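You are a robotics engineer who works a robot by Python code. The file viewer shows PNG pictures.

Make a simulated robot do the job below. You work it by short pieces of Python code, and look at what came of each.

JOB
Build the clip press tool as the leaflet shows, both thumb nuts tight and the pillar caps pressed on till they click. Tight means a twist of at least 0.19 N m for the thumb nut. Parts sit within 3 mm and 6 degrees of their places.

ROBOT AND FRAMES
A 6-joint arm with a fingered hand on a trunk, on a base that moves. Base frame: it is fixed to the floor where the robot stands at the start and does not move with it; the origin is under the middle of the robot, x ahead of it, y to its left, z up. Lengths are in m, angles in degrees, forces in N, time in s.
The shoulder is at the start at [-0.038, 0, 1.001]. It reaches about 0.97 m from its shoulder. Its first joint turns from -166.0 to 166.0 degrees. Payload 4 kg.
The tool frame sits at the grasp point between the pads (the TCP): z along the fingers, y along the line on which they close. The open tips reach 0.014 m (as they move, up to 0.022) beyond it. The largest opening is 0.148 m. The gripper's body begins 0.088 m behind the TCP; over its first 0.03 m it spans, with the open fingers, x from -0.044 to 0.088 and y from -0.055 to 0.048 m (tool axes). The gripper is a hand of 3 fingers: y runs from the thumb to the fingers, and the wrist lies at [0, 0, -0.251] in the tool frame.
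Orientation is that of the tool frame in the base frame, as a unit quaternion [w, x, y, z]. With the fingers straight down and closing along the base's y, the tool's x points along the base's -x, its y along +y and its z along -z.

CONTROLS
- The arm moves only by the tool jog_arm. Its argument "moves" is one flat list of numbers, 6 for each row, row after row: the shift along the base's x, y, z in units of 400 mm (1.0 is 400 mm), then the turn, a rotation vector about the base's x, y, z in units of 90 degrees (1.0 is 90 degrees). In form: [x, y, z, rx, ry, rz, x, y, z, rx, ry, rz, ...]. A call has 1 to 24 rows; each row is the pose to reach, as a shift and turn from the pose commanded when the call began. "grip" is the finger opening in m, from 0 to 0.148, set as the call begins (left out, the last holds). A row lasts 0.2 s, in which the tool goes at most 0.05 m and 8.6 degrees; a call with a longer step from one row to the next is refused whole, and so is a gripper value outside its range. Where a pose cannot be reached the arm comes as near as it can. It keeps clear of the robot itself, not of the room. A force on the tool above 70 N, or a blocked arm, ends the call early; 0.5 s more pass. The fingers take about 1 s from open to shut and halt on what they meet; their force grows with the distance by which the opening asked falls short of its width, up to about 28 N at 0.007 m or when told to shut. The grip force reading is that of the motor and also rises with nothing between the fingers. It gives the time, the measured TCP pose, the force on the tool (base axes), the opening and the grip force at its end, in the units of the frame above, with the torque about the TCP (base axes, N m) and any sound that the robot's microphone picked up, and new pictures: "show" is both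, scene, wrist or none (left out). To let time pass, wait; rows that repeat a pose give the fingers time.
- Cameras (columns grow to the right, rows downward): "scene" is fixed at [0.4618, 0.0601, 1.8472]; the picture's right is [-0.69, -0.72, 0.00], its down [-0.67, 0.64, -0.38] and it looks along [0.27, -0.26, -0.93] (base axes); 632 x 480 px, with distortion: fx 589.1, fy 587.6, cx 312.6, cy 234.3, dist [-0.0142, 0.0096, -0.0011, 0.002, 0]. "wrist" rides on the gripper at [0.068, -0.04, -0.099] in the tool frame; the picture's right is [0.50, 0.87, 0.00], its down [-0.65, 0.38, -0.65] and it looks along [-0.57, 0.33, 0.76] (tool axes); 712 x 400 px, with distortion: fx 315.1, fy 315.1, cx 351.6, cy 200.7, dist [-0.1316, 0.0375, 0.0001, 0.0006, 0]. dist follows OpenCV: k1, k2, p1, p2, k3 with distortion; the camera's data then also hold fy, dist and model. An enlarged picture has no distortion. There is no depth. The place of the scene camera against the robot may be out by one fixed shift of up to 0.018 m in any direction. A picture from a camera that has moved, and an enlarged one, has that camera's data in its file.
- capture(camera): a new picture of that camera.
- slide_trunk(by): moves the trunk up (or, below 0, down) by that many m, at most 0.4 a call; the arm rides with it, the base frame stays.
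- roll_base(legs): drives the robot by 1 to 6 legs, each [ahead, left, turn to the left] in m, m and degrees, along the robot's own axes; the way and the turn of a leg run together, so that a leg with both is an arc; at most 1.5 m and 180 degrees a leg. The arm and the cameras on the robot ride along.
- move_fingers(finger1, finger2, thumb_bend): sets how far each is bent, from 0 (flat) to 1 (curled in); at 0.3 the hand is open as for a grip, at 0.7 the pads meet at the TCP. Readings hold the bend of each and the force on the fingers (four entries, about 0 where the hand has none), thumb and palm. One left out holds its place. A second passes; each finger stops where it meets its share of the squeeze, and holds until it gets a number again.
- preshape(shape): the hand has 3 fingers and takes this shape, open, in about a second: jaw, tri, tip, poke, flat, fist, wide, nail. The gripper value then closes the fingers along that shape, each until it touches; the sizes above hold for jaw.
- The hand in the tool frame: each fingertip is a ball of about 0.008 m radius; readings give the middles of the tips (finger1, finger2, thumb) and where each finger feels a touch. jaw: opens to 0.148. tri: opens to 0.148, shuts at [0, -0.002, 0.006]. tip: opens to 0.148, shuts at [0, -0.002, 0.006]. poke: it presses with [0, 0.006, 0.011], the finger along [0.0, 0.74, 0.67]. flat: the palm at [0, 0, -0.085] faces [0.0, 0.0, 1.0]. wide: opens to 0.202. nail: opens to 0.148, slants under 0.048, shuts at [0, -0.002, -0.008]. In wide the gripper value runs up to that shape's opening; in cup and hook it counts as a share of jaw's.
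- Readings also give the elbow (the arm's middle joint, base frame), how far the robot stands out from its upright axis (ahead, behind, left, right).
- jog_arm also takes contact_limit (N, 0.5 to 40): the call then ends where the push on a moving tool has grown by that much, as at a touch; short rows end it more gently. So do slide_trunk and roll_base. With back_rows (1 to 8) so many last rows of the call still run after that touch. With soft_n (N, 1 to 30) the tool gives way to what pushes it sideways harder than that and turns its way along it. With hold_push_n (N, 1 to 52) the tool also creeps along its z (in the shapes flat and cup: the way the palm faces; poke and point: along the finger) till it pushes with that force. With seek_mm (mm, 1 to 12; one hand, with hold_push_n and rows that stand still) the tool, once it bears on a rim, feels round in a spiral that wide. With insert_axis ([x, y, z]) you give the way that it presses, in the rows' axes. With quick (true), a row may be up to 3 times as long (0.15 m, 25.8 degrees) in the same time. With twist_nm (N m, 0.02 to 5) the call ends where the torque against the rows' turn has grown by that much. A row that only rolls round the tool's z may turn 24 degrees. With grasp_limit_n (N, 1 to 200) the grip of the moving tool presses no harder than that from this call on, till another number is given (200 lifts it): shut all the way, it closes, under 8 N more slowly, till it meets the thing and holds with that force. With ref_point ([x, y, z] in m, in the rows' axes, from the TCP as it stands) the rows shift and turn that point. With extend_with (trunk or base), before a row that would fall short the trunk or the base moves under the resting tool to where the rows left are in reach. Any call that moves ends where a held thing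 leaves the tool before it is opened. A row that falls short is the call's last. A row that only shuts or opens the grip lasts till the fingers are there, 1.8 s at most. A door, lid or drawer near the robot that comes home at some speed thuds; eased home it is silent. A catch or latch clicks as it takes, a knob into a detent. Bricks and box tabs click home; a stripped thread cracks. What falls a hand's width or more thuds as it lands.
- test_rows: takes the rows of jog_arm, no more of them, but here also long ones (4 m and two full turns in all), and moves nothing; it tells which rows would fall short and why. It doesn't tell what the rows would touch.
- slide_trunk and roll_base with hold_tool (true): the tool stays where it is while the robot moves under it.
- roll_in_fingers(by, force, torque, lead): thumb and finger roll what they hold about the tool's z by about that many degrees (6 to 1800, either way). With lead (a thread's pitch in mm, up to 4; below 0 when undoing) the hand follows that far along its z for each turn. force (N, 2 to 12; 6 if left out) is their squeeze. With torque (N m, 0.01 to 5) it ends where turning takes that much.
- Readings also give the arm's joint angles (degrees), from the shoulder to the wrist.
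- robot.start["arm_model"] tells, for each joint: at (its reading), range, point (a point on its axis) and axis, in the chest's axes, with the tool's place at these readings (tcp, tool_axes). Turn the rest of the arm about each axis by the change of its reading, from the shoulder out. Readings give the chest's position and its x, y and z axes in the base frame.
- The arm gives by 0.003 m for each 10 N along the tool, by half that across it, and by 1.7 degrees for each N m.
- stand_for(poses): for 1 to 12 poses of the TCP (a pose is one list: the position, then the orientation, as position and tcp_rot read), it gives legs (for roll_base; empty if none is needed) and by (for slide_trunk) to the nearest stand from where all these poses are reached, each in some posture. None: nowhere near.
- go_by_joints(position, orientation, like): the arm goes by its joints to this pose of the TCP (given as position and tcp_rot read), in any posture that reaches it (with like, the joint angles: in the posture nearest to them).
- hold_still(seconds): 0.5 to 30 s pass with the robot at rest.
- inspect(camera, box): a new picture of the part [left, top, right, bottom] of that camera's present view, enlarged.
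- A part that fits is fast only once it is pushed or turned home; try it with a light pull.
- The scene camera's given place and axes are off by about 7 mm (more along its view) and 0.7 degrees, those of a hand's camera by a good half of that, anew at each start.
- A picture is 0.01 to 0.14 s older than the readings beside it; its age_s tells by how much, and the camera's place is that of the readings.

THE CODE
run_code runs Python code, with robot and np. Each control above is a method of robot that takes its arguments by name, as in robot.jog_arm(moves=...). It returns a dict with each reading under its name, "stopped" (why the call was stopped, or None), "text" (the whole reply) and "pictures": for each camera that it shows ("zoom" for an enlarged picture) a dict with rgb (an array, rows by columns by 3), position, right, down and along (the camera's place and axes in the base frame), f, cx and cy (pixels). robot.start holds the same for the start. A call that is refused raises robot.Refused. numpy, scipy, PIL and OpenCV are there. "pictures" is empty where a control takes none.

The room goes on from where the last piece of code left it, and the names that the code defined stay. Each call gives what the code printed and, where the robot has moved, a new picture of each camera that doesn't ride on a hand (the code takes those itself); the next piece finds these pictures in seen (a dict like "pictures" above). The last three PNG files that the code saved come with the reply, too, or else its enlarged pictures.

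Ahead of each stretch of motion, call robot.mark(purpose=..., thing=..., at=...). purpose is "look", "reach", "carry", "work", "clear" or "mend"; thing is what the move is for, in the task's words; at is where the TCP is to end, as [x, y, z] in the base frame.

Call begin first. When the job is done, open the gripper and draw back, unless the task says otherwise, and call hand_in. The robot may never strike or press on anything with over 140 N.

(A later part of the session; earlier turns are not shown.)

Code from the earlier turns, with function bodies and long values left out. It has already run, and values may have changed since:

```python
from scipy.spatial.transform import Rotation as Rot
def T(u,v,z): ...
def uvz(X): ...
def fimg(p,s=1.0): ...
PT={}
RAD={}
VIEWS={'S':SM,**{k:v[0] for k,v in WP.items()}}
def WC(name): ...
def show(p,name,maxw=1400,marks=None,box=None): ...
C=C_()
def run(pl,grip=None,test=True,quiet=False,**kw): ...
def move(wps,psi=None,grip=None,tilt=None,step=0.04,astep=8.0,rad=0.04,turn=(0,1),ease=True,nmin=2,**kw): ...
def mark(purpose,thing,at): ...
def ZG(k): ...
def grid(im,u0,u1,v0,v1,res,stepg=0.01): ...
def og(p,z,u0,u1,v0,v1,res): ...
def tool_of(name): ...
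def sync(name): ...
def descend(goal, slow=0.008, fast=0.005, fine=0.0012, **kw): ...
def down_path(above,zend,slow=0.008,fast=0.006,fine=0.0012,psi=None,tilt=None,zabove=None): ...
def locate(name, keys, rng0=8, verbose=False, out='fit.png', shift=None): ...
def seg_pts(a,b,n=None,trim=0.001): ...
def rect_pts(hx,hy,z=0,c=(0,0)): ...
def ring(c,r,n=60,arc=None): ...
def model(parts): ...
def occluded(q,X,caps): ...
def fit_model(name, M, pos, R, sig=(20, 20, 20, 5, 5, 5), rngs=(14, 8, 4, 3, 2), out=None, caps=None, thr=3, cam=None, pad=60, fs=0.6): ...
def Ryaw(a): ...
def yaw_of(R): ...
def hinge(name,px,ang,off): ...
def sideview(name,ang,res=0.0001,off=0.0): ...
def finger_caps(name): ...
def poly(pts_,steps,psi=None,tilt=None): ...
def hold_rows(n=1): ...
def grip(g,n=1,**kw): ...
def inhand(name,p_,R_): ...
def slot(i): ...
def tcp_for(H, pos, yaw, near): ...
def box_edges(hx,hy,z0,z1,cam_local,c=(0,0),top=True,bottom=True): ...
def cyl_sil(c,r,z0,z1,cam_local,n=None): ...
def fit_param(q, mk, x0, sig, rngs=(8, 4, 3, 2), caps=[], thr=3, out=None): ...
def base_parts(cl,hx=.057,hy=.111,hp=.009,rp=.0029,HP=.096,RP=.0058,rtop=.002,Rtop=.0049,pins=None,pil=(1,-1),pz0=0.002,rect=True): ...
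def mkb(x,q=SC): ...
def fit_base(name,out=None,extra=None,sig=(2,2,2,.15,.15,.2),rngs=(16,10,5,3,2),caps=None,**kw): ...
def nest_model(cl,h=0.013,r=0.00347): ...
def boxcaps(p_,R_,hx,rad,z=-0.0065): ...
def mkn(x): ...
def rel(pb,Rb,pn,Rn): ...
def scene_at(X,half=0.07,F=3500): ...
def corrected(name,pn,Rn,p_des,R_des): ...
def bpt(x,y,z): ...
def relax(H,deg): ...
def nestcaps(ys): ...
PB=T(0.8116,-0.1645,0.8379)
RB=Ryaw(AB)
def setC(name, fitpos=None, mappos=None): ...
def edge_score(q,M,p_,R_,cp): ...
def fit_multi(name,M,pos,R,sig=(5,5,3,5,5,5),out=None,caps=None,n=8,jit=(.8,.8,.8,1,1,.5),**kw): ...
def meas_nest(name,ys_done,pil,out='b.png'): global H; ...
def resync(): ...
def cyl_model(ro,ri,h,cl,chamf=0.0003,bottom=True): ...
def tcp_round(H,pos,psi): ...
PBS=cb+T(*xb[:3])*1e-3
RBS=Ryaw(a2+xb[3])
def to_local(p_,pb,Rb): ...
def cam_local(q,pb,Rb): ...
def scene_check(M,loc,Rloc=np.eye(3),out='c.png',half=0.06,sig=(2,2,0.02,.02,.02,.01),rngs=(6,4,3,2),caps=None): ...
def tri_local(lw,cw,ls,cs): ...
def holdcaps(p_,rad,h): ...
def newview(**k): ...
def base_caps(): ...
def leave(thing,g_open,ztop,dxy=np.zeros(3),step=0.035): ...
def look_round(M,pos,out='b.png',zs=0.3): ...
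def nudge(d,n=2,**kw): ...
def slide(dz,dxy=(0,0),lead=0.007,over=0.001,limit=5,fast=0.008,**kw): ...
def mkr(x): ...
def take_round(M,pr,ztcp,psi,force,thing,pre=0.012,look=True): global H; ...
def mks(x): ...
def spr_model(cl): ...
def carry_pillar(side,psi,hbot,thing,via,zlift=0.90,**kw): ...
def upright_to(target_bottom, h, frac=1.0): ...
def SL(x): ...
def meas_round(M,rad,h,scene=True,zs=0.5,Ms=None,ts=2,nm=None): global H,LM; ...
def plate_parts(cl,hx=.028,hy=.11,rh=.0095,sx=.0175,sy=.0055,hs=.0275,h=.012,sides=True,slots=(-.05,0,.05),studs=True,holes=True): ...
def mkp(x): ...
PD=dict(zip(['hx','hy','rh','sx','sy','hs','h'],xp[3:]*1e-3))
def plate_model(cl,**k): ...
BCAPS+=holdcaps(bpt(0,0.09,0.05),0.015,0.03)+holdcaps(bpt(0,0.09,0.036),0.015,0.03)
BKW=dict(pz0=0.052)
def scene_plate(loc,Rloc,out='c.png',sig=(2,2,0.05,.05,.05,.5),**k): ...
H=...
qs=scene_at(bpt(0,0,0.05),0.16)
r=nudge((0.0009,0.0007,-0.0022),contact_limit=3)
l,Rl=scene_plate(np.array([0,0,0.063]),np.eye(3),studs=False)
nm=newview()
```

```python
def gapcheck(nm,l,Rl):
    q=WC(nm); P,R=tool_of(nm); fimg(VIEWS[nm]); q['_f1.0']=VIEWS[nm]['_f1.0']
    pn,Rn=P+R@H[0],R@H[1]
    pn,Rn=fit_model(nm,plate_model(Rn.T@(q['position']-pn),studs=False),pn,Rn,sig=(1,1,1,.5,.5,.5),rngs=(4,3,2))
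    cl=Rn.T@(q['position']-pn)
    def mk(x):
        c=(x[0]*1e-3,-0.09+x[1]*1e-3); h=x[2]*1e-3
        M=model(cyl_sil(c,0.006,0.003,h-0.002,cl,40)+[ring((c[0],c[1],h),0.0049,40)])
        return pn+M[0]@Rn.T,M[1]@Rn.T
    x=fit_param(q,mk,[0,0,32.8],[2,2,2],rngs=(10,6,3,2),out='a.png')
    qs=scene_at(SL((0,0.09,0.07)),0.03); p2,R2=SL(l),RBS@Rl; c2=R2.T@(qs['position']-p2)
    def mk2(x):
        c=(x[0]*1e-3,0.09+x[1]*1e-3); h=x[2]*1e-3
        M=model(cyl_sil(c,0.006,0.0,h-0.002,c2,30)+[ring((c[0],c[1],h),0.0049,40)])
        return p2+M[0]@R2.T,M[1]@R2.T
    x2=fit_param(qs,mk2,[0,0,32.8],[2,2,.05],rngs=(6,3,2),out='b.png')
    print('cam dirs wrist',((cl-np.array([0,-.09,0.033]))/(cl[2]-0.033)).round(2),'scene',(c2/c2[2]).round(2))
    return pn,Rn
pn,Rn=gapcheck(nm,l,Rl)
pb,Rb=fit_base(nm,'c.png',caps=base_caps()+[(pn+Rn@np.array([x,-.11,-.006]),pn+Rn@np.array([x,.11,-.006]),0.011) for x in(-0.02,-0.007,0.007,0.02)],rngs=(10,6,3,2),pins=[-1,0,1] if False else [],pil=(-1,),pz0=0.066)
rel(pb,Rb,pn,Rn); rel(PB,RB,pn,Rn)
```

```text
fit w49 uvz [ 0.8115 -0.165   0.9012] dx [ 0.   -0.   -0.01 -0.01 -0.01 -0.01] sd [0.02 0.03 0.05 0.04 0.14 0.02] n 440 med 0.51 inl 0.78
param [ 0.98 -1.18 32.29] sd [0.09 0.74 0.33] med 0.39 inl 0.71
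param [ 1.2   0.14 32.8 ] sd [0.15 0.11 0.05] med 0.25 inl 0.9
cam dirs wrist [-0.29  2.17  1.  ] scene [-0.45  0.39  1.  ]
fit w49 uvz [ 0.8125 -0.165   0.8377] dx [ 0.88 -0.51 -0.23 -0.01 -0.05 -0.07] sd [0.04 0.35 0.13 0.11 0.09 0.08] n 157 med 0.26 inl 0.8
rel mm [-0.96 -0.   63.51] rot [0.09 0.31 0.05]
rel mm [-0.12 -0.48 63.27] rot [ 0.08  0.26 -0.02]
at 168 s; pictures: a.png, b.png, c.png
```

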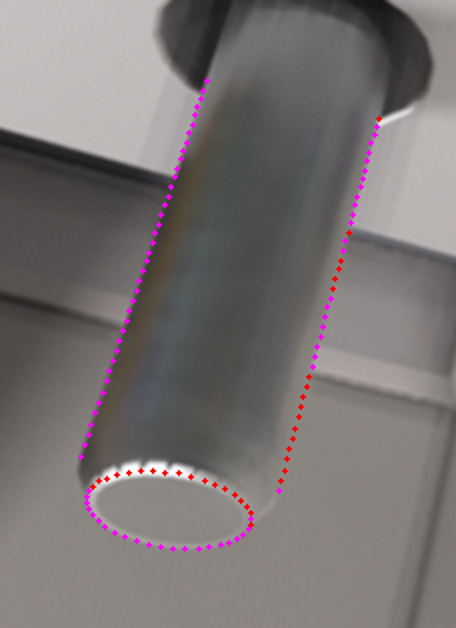

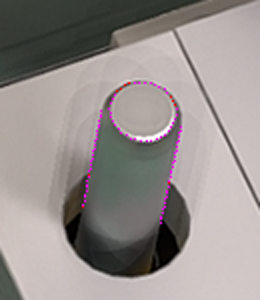

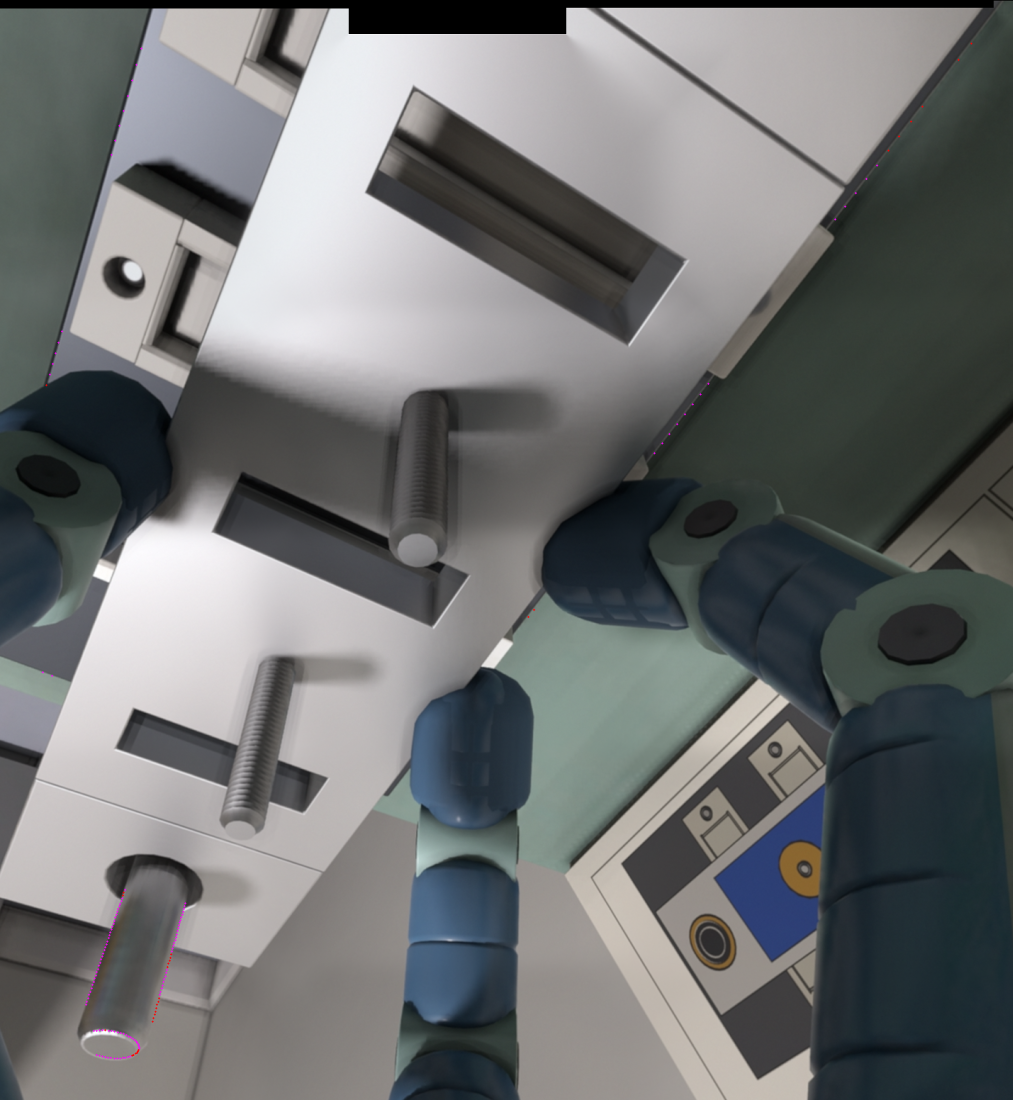

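```python
a=C.p.copy()
pl=[(a+RB@np.array(d)*1e-3,C.psi,C.tilt) for d in [(0.7,0,-0.3),(1.05,0.0,-0.7),(1.05,0.0,-1.3),(1.05,0.0,-1.9)]]
r=run(pl,contact_limit=3)
l,Rl=scene_plate(np.array([0,0,0.0617]),np.eye(3),studs=False)
nm=newview(); pn,Rn=gapcheck(nm,l,Rl)
PCAPS=lambda pn,Rn:[(pn+Rn@np.array([x,-.11,-.006]),pn+Rn@np.array([x,.11,-.006]),0.011) for x in(-0.02,-0.007,0.007,0.02)]
pb,Rb=fit_base(nm,None,caps=base_caps()+PCAPS(pn,Rn),rngs=(10,6,3,2),pins=[],pil=(-1,),pz0=0.066)
rel(pb,Rb,pn,Rn); print(r['contact_force'],r['ft_torque'],r['finger forces'])
```

```text
t 169.5 stop None | uvz [ 0.8307 -0.1683  0.9017] F [-0.2, -0.1, -2.6] T [0.01, -0.02, 0.02] w 0.0628 gf 23.9 
    read-cmd mm [ 0.0361 -0.5604  0.0044] psi -92.53 -92.31 tilt [1.4232 0.8154] j [26.9, 56.0, 0.0, 60.5, 4.1, 59.9, -26.2] chest z 1.1541
fit S uvz [ 0.8135 -0.1646  0.901 ] dx [ 0.64 -0.27 -0.    0.    0.01  0.05] sd [0.11 0.07 0.05 0.05 0.05 0.09] n 400 med 0.35 inl 0.87
scene local [ 0.65 -0.26 61.7 ] [0.   0.01 0.05]
fit w50 uvz [ 0.8124 -0.1647  0.8999] dx [-0.04  0.01  0.01 -0.04  0.01 -0.  ] sd [0.02 0.03 0.05 0.04 0.14 0.02] n 440 med 0.52 inl 0.77
param [-0.64 -1.25 33.09] sd [0.08 0.69 0.32] med 0.27 inl 0.81
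param [ 0.21 -0.11 32.8 ] sd [0.16 0.11 0.05] med 0.24 inl 0.89
cam dirs wrist [-0.29  2.17  1.  ] scene [-0.45  0.39  1.  ]
fit w50 uvz [ 0.8119 -0.165   0.8377] dx [ 0.3  -0.45 -0.21 -0.06 -0.07 -0.03] sd [0.04 0.36 0.12 0.12 0.09 0.07] n 142 med 0.24 inl 0.79
rel mm [ 0.6   0.23 62.19] rot [-0.05  0.28  0.06]
[-0.2, -0.1, -2.6] [0.01, -0.02, 0.02] [15.1, 16.7, 0.1, 0.0, 31.9, 0.0]
at 170 s; pictures: scene, c.png, a.png, b.png
```

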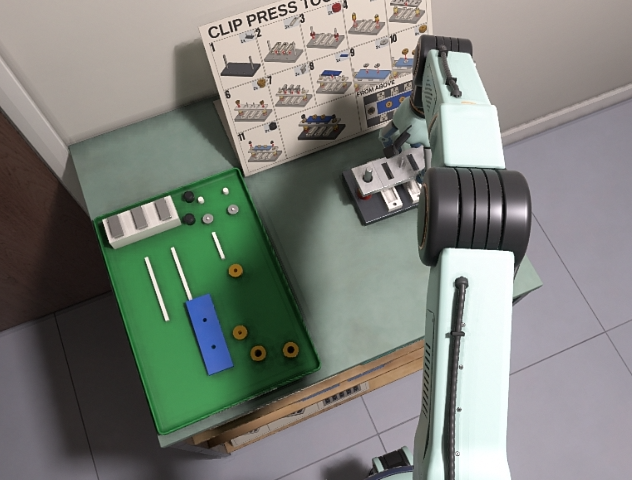

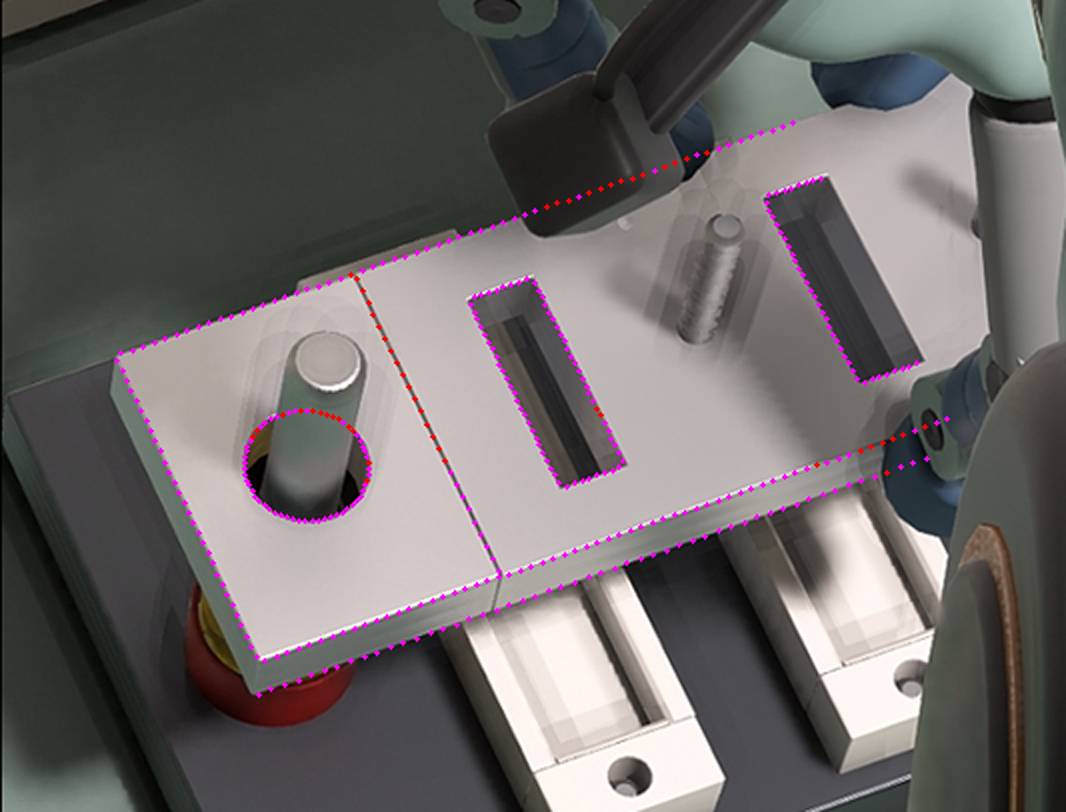

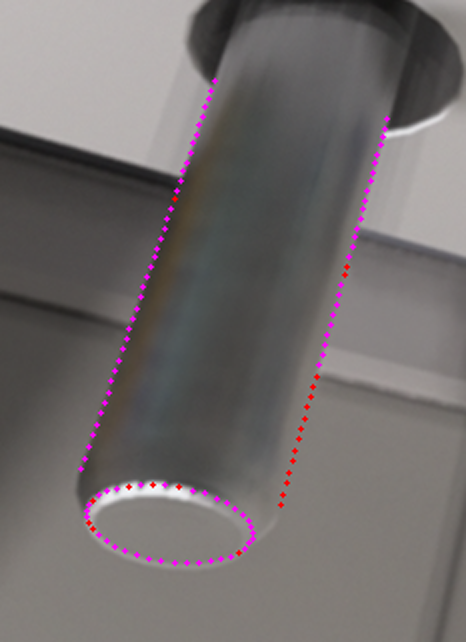

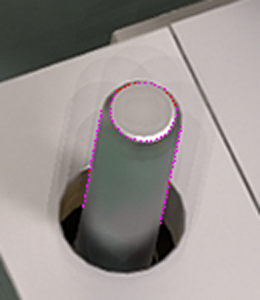

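```python
a=C.p.copy()
pl=[(a+RB@np.array(d)*1e-3,C.psi,C.tilt) for d in [(-0.3,0,-0.4),(-0.3,0.0,-0.9)]]
r=run(pl,contact_limit=4)
l,Rl=scene_plate(np.array([0,0,0.0615]),np.eye(3),studs=False)
nm=newview(); pn,Rn=gapcheck(nm,l,Rl)
pb,Rb=fit_base(nm,None,caps=base_caps()+PCAPS(pn,Rn),rngs=(10,6,3,2),pins=[],pil=(-1,),pz0=0.066)
rel(pb,Rb,pn,Rn); print(r['contact_force'],r['ft_torque'],r['finger forces'])
```

```text
t 170.1 stop None | uvz [ 0.8308 -0.1683  0.9016] F [0.2, 0.1, -0.2] T [0.0, -0.04, 0.02] w 0.0628 gf 23.7 
    read-cmd mm [ 0.4659 -0.6227  0.8044] psi -92.53 -92.31 tilt [1.4232 0.8154] j [26.9, 56.0, 0.0, 60.4, 4.0, 60.0, -26.2] chest z 1.1541
fit S uvz [ 0.8137 -0.1648  0.9008] dx [ 0.92 -0.41 -0.    0.    0.01  0.05] sd [0.1  0.07 0.05 0.05 0.05 0.09] n 400 med 0.39 inl 0.87
scene local [ 0.93 -0.39 61.5 ] [0.   0.01 0.05]
fit w51 uvz [ 0.8125 -0.1647  0.8999] dx [-0.1   0.03  0.13 -0.04  0.04  0.  ] sd [0.02 0.03 0.05 0.04 0.14 0.02] n 440 med 0.48 inl 0.75
param [-0.82 -1.16 33.12] sd [0.08 0.71 0.33] med 0.36 inl 0.78
param [ 0.03 -0.04 32.8 ] sd [0.16 0.11 0.05] med 0.24 inl 0.89
cam dirs wrist [-0.29  2.17  1.  ] scene [-0.45  0.39  1.  ]
fit w51 uvz [ 0.8118 -0.165   0.8377] dx [ 0.18 -0.47 -0.2  -0.06 -0.06 -0.04] sd [0.04 0.36 0.12 0.12 0.09 0.07] n 140 med 0.25 inl 0.78
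rel mm [ 0.76  0.22 62.19] rot [-0.05  0.32  0.07]
[0.2, 0.1, -0.2] [0.0, -0.04, 0.02] [15.1, 16.8, 0.1, 0.0, 32.0, 0.0]
at 170 s; pictures: scene, c.png, a.png, b.png
```

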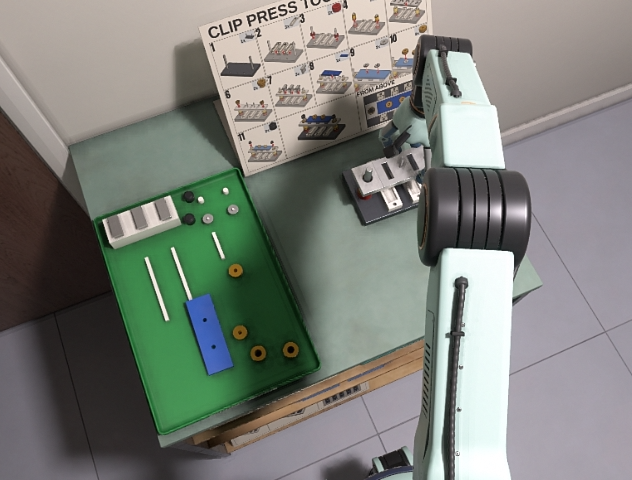

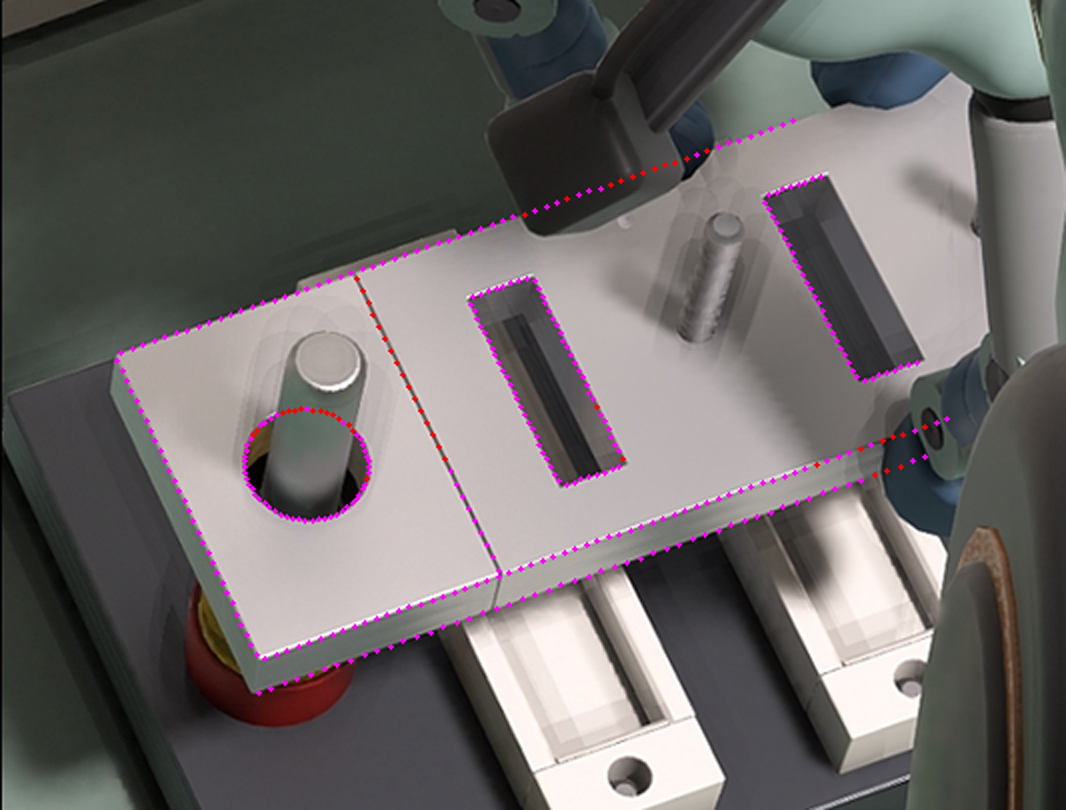

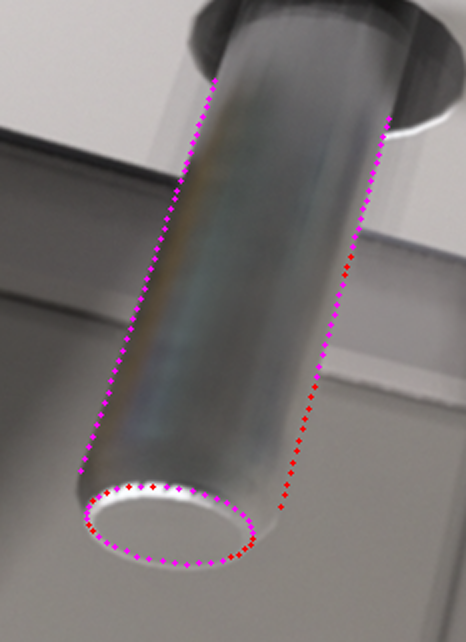

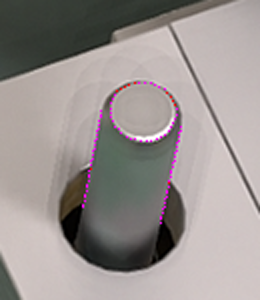

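```python
a=C.p.copy()
pl=[(a+RB@np.array(d)*1e-3,C.psi,C.tilt) for d in [(-0.4,0,0.2),(-0.6,0.0,0.2)]]
r=run(pl,contact_limit=4)
l,Rl=scene_plate(np.array([0,0,0.0622]),np.eye(3),studs=False)
nm=newview(); pn,Rn=gapcheck(nm,l,Rl)
pb,Rb=fit_base(nm,None,caps=base_caps()+PCAPS(pn,Rn),rngs=(10,6,3,2),pins=[],pil=(-1,),pz0=0.066)
rel(pb,Rb,pn,Rn); print(r['contact_force'],r['ft_torque'],r['finger forces'])
```

```text
t 170.7 stop None | uvz [ 0.8308 -0.1683  0.9016] F [0.2, 0.1, 0.4] T [-0.05, -0.06, 0.01] w 0.0628 gf 23.9 
    read-cmd mm [ 1.0658 -0.6355  0.6044] psi -92.63 -92.31 tilt [1.4246 0.8146] j [26.9, 56.0, 0.0, 60.4, 4.0, 60.0, -26.2] chest z 1.1541
fit S uvz [ 0.8134 -0.1645  0.9015] dx [ 0.58 -0.17 -0.    0.    0.01  0.05] sd [0.11 0.07 0.05 0.05 0.05 0.09] n 400 med 0.41 inl 0.87
scene local [ 0.58 -0.16 62.2 ] [0.   0.01 0.05]
fit w52 uvz [ 0.8125 -0.1647  0.8999] dx [-0.08  0.03  0.15 -0.04  0.06  0.  ] sd [0.02 0.03 0.05 0.04 0.14 0.02] n 440 med 0.48 inl 0.78
param [-0.8  -1.06 33.17] sd [0.09 0.73 0.34] med 0.42 inl 0.77
param [ 0.04 -0.06 32.8 ] sd [0.16 0.11 0.05] med 0.23 inl 0.89
cam dirs wrist [-0.29  2.17  1.  ] scene [-0.45  0.39  1.  ]
fit w52 uvz [ 0.8118 -0.1649  0.8377] dx [ 0.21 -0.35 -0.15 -0.06 -0.07 -0.03] sd [0.04 0.36 0.12 0.11 0.09 0.07] n 140 med 0.27 inl 0.79
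rel mm [ 0.74  0.1  62.15] rot [-0.05  0.36  0.06]
[0.2, 0.1, 0.4] [-0.05, -0.06, 0.01] [15.1, 16.9, 0.0, 0.0, 32.0, 0.0]
at 171 s; pictures: scene, c.png, a.png, b.png
```

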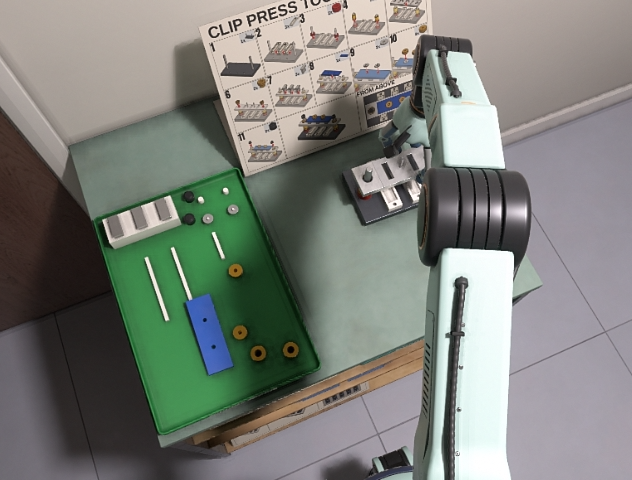

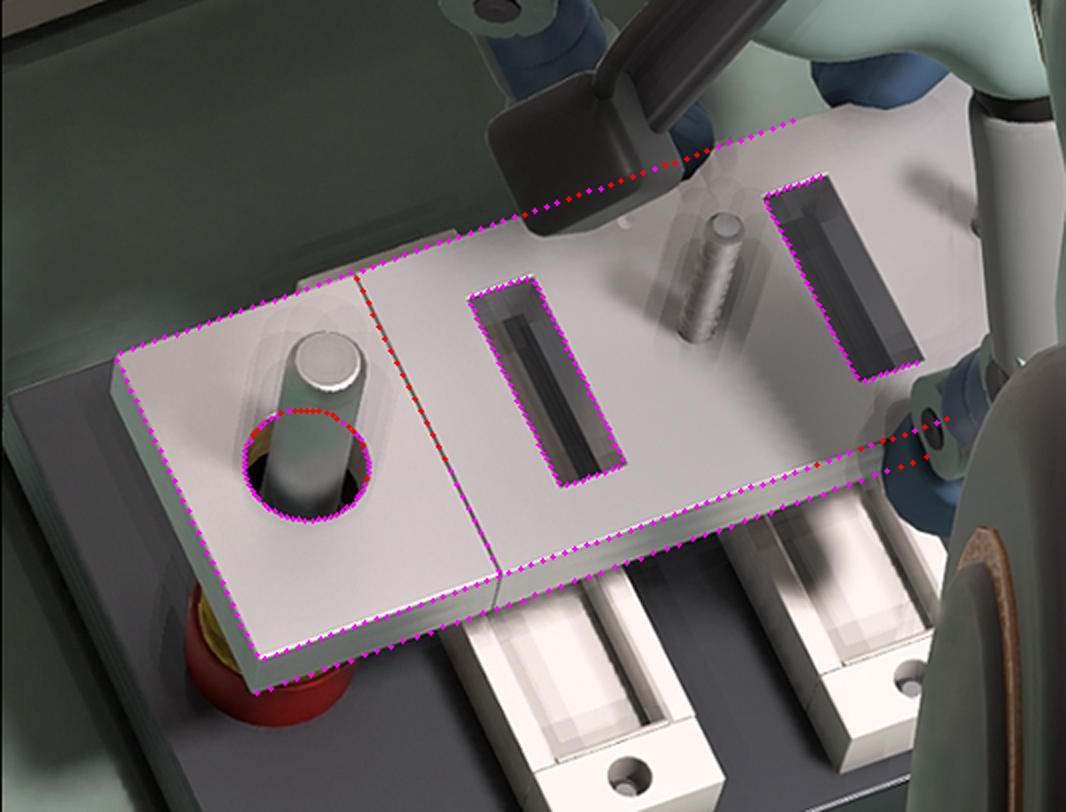

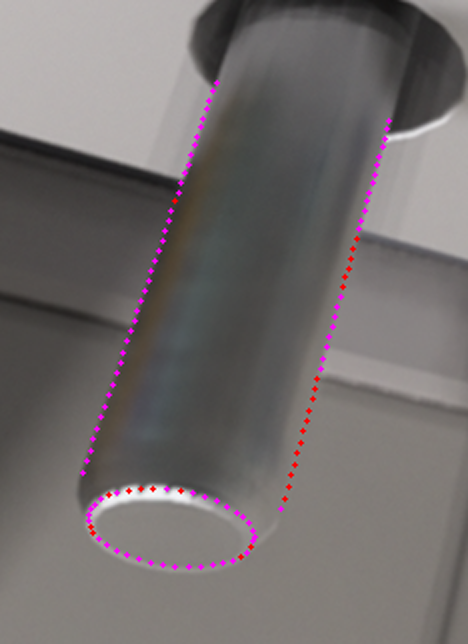

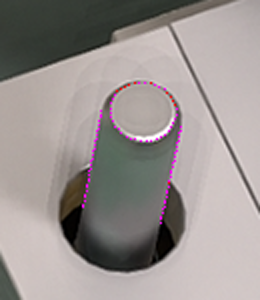

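```python
a=C.p.copy()
pl=[(a+RB@np.array(d)*1e-3,C.psi,C.tilt) for d in [(-0.5,0,0.2),(-0.8,0.0,0.3)]]
r=run(pl,contact_limit=5)
l,Rl=scene_plate(np.array([0,0,0.0622]),np.eye(3),studs=False,out=None)
nm=newview(); pn,Rn=gapcheck(nm,l,Rl)
pb,Rb=fit_base(nm,None,caps=base_caps()+PCAPS(pn,Rn),rngs=(10,6,3,2),pins=[],pil=(-1,),pz0=0.066)
rel(pb,Rb,pn,Rn); print(r['contact_force'],r['ft_torque'],r['finger forces'])
```

```text
t 171.3 stop None | uvz [ 0.8314 -0.1679  0.9012] F [0.3, 0.7, -3.1] T [0.0, -0.06, -0.01] w 0.0628 gf 23.9 
    read-cmd mm [ 2.4421 -0.2079 -0.0956] psi -92.53 -92.31 tilt [1.4232 0.8154] j [26.9, 55.8, 0.0, 60.8, 4.1, 59.8, -26.2] chest z 1.154
fit S uvz [ 0.8126 -0.1642  0.9015] dx [-0.21  0.13 -0.    0.    0.01  0.06] sd [0.11 0.07 0.05 0.05 0.05 0.09] n 400 med 0.43 inl 0.85
scene local [-0.22  0.12 62.2 ] [0.   0.01 0.06]
fit w53 uvz [ 0.8124 -0.165   0.9011] dx [-0.06  0.01  0.08 -0.05  0.03  0.01] sd [0.02 0.03 0.05 0.04 0.14 0.02] n 440 med 0.49 inl 0.78
param [ 0.02 -1.36 33.16] sd [0.09 0.71 0.33] med 0.29 inl 0.77
param [ 0.89 -0.34 32.8 ] sd [0.16 0.11 0.05] med 0.27 inl 0.9
cam dirs wrist [-0.29  2.17  1.  ] scene [-0.45  0.39  1.  ]
fit w53 uvz [ 0.8126 -0.1655  0.8389] dx [ 0.96 -0.97  1.04 -0.04 -0.09 -0.06] sd [0.04 0.36 0.12 0.11 0.09 0.07] n 147 med 0.25 inl 0.8
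rel mm [-0.1   0.45 62.19] rot [-0.05  0.3   0.08]
[0.3, 0.7, -3.1] [0.0, -0.06, -0.01] [15.3, 17.0, 0.0, 0.1, 31.8, 0.1]
at 171 s; pictures: scene, a.png, b.png
```

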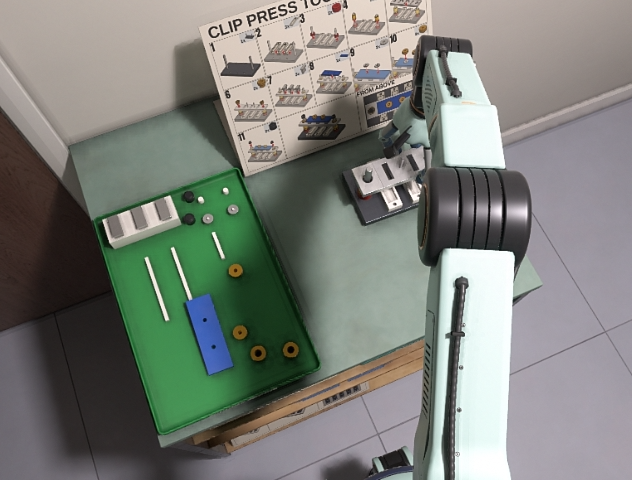

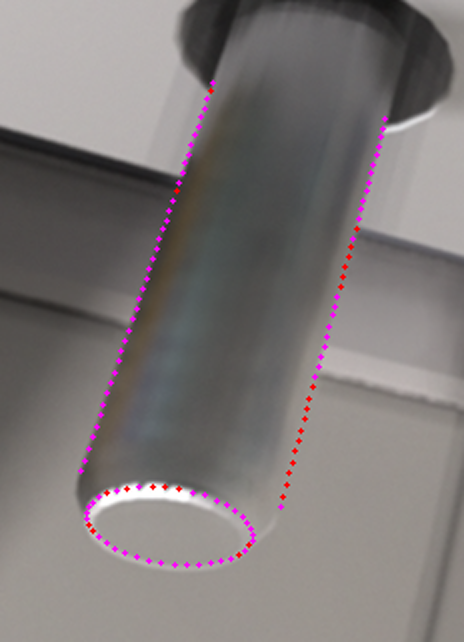

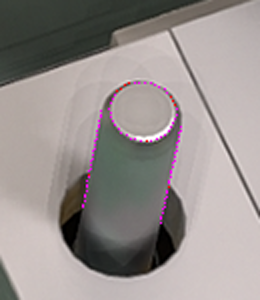

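```python
p0=uvz(C.p); b1=uvz(PT['bush1'])
top=T(p0[0]-0.003,p0[1],0.968)
mark('clear','punch plate',top)
r=run(hold_rows(2),grip=0.084,test=False); print(r['fingertips'],r['finger forces'])
l,Rl=scene_plate(np.array([0,0,0.0622]),np.eye(3),studs=False,out='c.png')
nm=newview(); show(WC(nm),'a.png')
```

```text
t 172.8 stop None | uvz [ 0.8313 -0.1679  0.9009] F [-1.6, 0.6, -0.2] T [0.03, -0.04, 0.01] w 0.086 gf 0.0 
    read-cmd mm [ 2.3492 -0.2449 -0.3956] psi -92.47 -92.31 tilt [1.3454 0.3101] j [26.9, 55.5, 0.0, 61.4, 4.1, 59.0, -26.3] chest z 1.154
[[0.0434, 0.0256, 0.0057], [-0.0424, 0.0267, 0.0057], [-0.0005, -0.0517, 0.0053]] [0.0, 0.0, 0.0, 0.0, 1.1, 0.0]
fit S uvz [ 0.8134 -0.1643  0.9015] dx [ 0.54  0.08 -0.   -0.    0.01  0.16] sd [0.1  0.07 0.05 0.05 0.05 0.08] n 400 med 0.42 inl 0.85
scene local [ 0.54  0.09 62.2 ] [-0.    0.01  0.16]
at 173 s; pictures: scene, c.png, a.png
```

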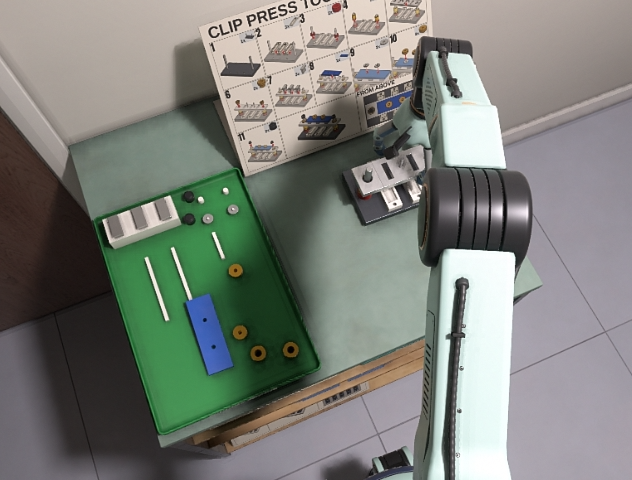

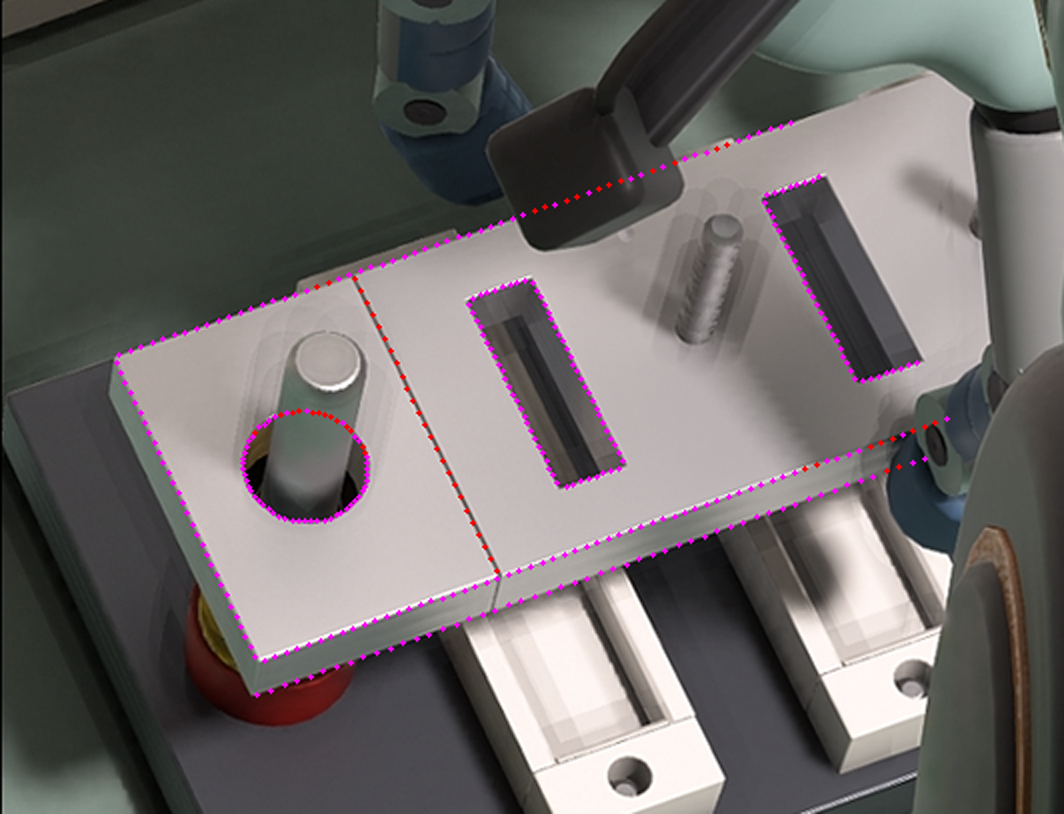

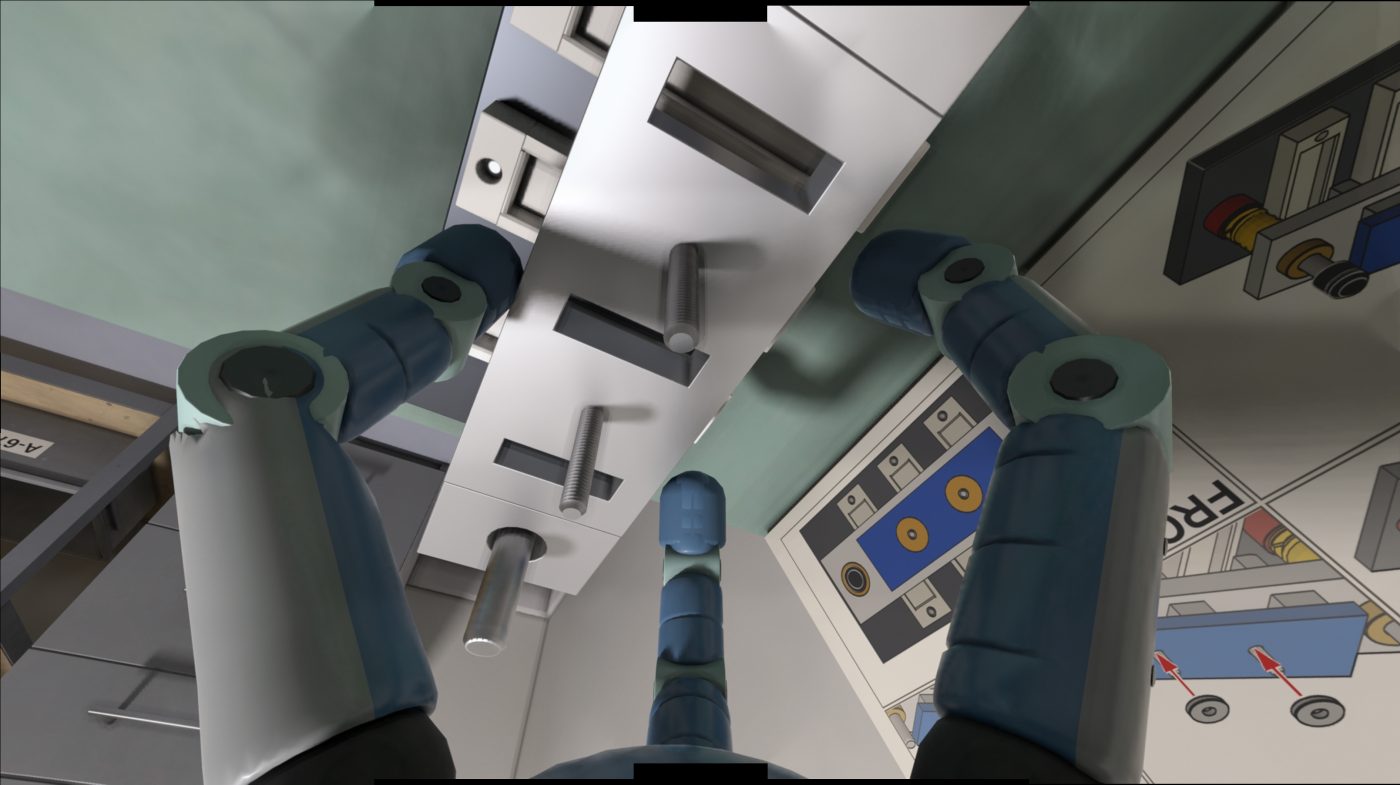

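```python
p0=uvz(C.p); b1=uvz(PT['bush1'])
mark('clear','punch plate',T(p0[0]-0.007,p0[1],0.965))
pl=[(T(p0[0]-0.003,p0[1],p0[2]),C.psi,C.tilt),(T(p0[0]-0.006,p0[1],p0[2]+0.002),C.psi,C.tilt),(T(p0[0]-0.007,p0[1],p0[2]+0.016),C.psi,C.tilt),(T(p0[0]-0.007,p0[1],p0[2]+0.042),C.psi,C.tilt*0.5)]
r=run(pl)
g=T(b1[0],b1[1],0.872); mark('reach','bushing',g)
r=move([T(p0[0]-0.010,p0[1]+0.003,0.972),T(0.72,-0.01,0.965),T(b1[0],b1[1],0.90),g],psi=-180,tilt=np.zeros(3),grip=0.040,rad=[0.02,0.06,0.025],turn=(0.04,0.9))
nm=newview(); show(WC(nm),'a.png',marks={k:PT[k] for k in ['bush1','bush2','nut2']})
qs=scene_at(bpt(0,0,0.05),0.15); show(qs,'b.png')
```

```text
t 174.1 stop None | uvz [ 0.8227 -0.1685  0.9415] F [0.4, 0.0, 0.1] T [0.04, 0.02, 0.03] w 0.0837 gf 0.1 
    read-cmd mm [ 0.7689 -0.861  -1.7956] psi -92.54 -92.31 tilt [0.2926 0.2137] j [27.2, 50.4, 0.0, 64.7, 3.2, 60.2, -26.0] chest z 1.1541
t 177.5 stop None | uvz [0.5902 0.1666 0.8704] F [0.3, 0.7, 0.9] T [0.03, 0.02, -0.02] w 0.0396 gf 0.2 
    read-cmd mm [ 0.141  0.48  -1.6  ] psi -179.98 -180.0 tilt [0.091  0.1342] j [-7.1, 26.7, 0.0, 134.3, -2.5, 13.6, 99.7] chest z 1.1541
at 178 s; pictures: scene, a.png, b.png
```

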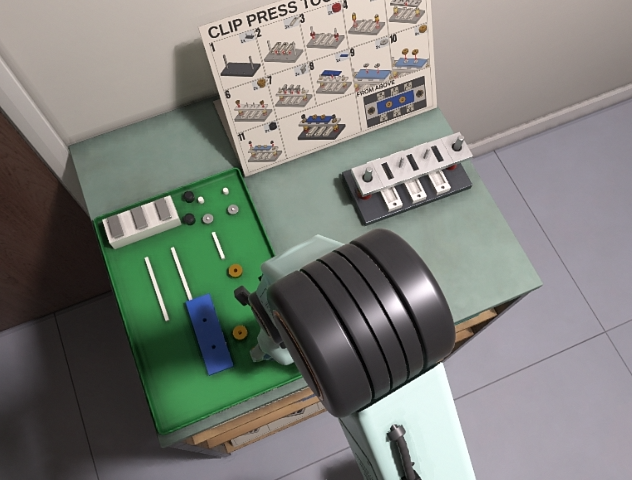

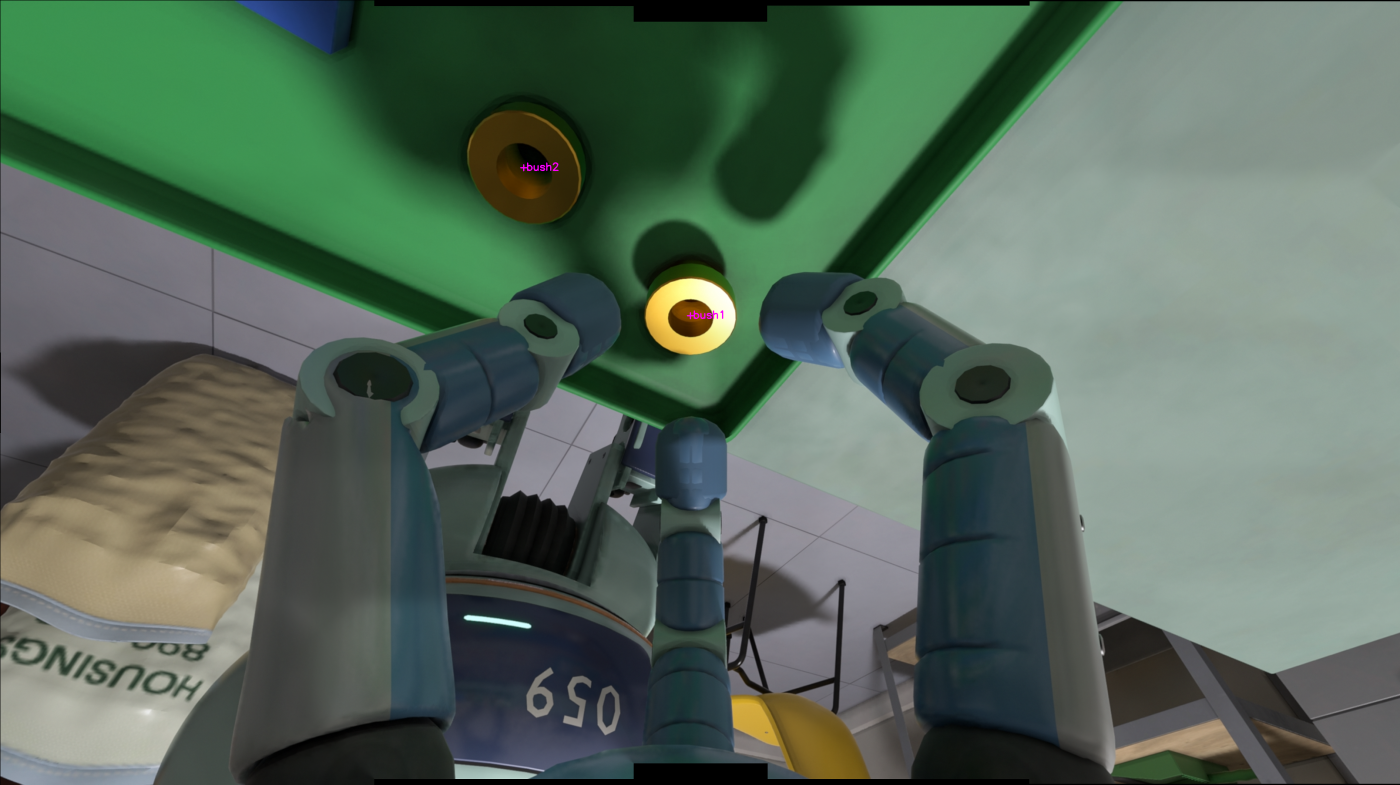

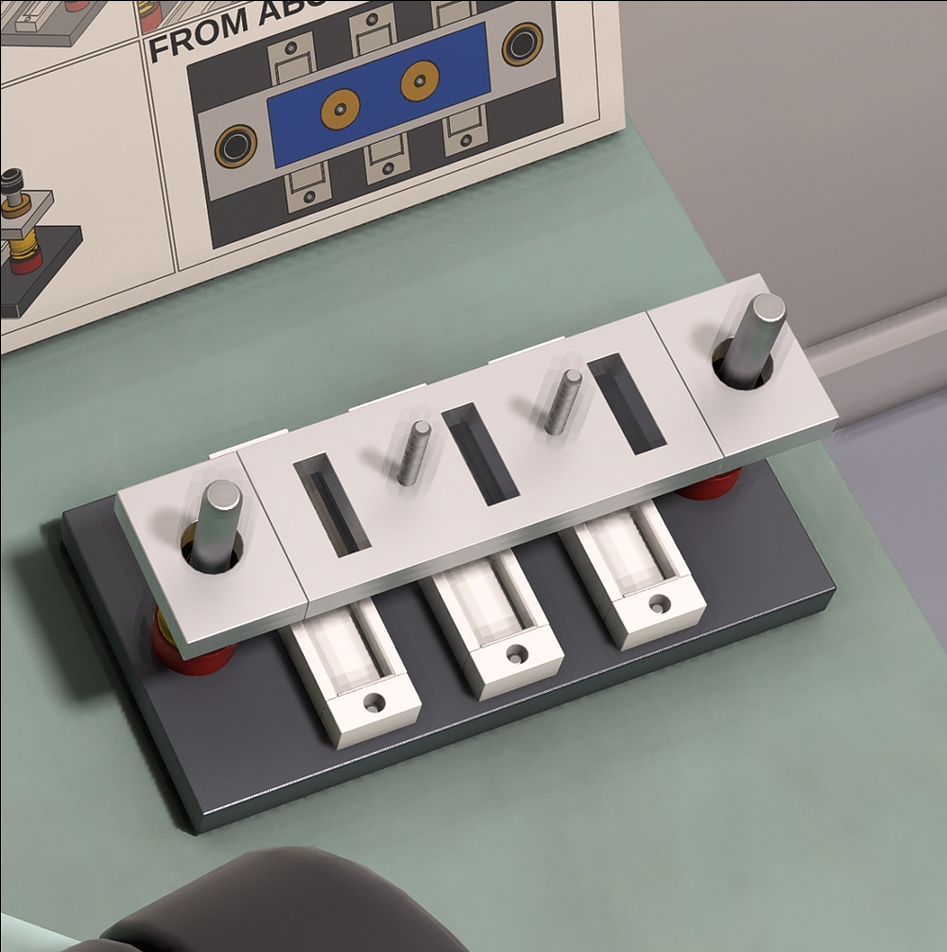

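```python
def scene_plate_full(loc=np.array([0,0,0.0622]),out=None,caps=None,sig=(2,2,0.05,.05,.05,.5),studs=False):
    X=SL(loc); qs=scene_at(X,0.15); M=plate_model(RBS.T@(qs['position']-X),studs=studs)
    p_,R_=fit_model('S',M,X,RBS,sig=sig,cam=qs,out=out,rngs=(8,5,3,2),caps=caps)
    l=to_local(p_,PBS,RBS); print('scene local',(l*1000).round(2),Rot.from_matrix(RBS.T@R_).as_rotvec(degrees=True).round(2))
    c2=R_.T@(qs['position']-p_)
    for s_ in (1,-1):
        def mk2(x):
            c=(x[0]*1e-3,s_*0.09+x[1]*1e-3); h=x[2]*1e-3
            M=model(cyl_sil(c,0.006,0.0,h-0.002,c2,30)+[ring((c[0],c[1],h),0.0049,40)])
            return p_+M[0]@R_.T,M[1]@R_.T
        fit_param(qs,mk2,[0,0,33.6],[2,2,.05],rngs=(6,3,2))
    return l,RBS.T@R_,qs
l,Rl,qs=scene_plate_full(out='c.png')
q=WC(nm); fimg(VIEWS[nm]); q['_f1.0']=VIEWS[nm]['_f1.0']
for k in ['bush1','bush2']:
    c0=PT[k]
    def mk(x):
        c=c0+T(x[0],x[1],0)*1e-3; d=q['position']-c; a=np.degrees(np.arctan2(d[1],d[0]))
        M=model([ring(c,x[2]*1e-3,60),ring(c,x[3]*1e-3,40)]); 
        th=np.radians(a+np.linspace(-55,55,30)); Pb=c+np.stack([x[5]*1e-3*np.cos(th),x[5]*1e-3*np.sin(th),-x[4]*1e-3*np.ones(30)],1); Tb=np.stack([-np.sin(th),np.cos(th),0*th],1)
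        return np.r_[M[0],Pb],np.r_[M[1],Tb]
    fit_param(q,mk,[0,0,12.5,6.3,7,12.8],[3,3,1,.5,3,.05],rngs=(10,6,3,2),caps=finger_caps(nm),out='a.png' if k=='bush1' else 'b.png')
```

```text
fit S uvz [ 0.8134 -0.1644  0.9014] dx [ 0.61  0.01 -0.01  0.03  0.   -0.15] sd [0.04 0.05 0.05 0.04 0.05 0.04] n 768 med 0.33 inl 0.88
scene local [ 0.61  0.02 62.19] [ 0.03  0.   -0.15]
param [-0.63  0.01 33.6 ] sd [0.15 0.11 0.05] med 0.21 inl 0.9
param [-0.31  0.   33.6 ] sd [0.12 0.12 0.05] med 0.25 inl 0.92
param [-0.77 -0.4  12.59  6.29  7.96 12.8 ] sd [0.03 0.03 0.03 0.03 0.38 0.05] med 0.16 inl 1.0
param [-0.61 -0.47 12.94  6.28  7.56 12.8 ] sd [0.04 0.03 0.03 0.06 0.25 0.05] med 0.45 inl 0.65
at 178 s; pictures: c.png, a.png, b.png
```

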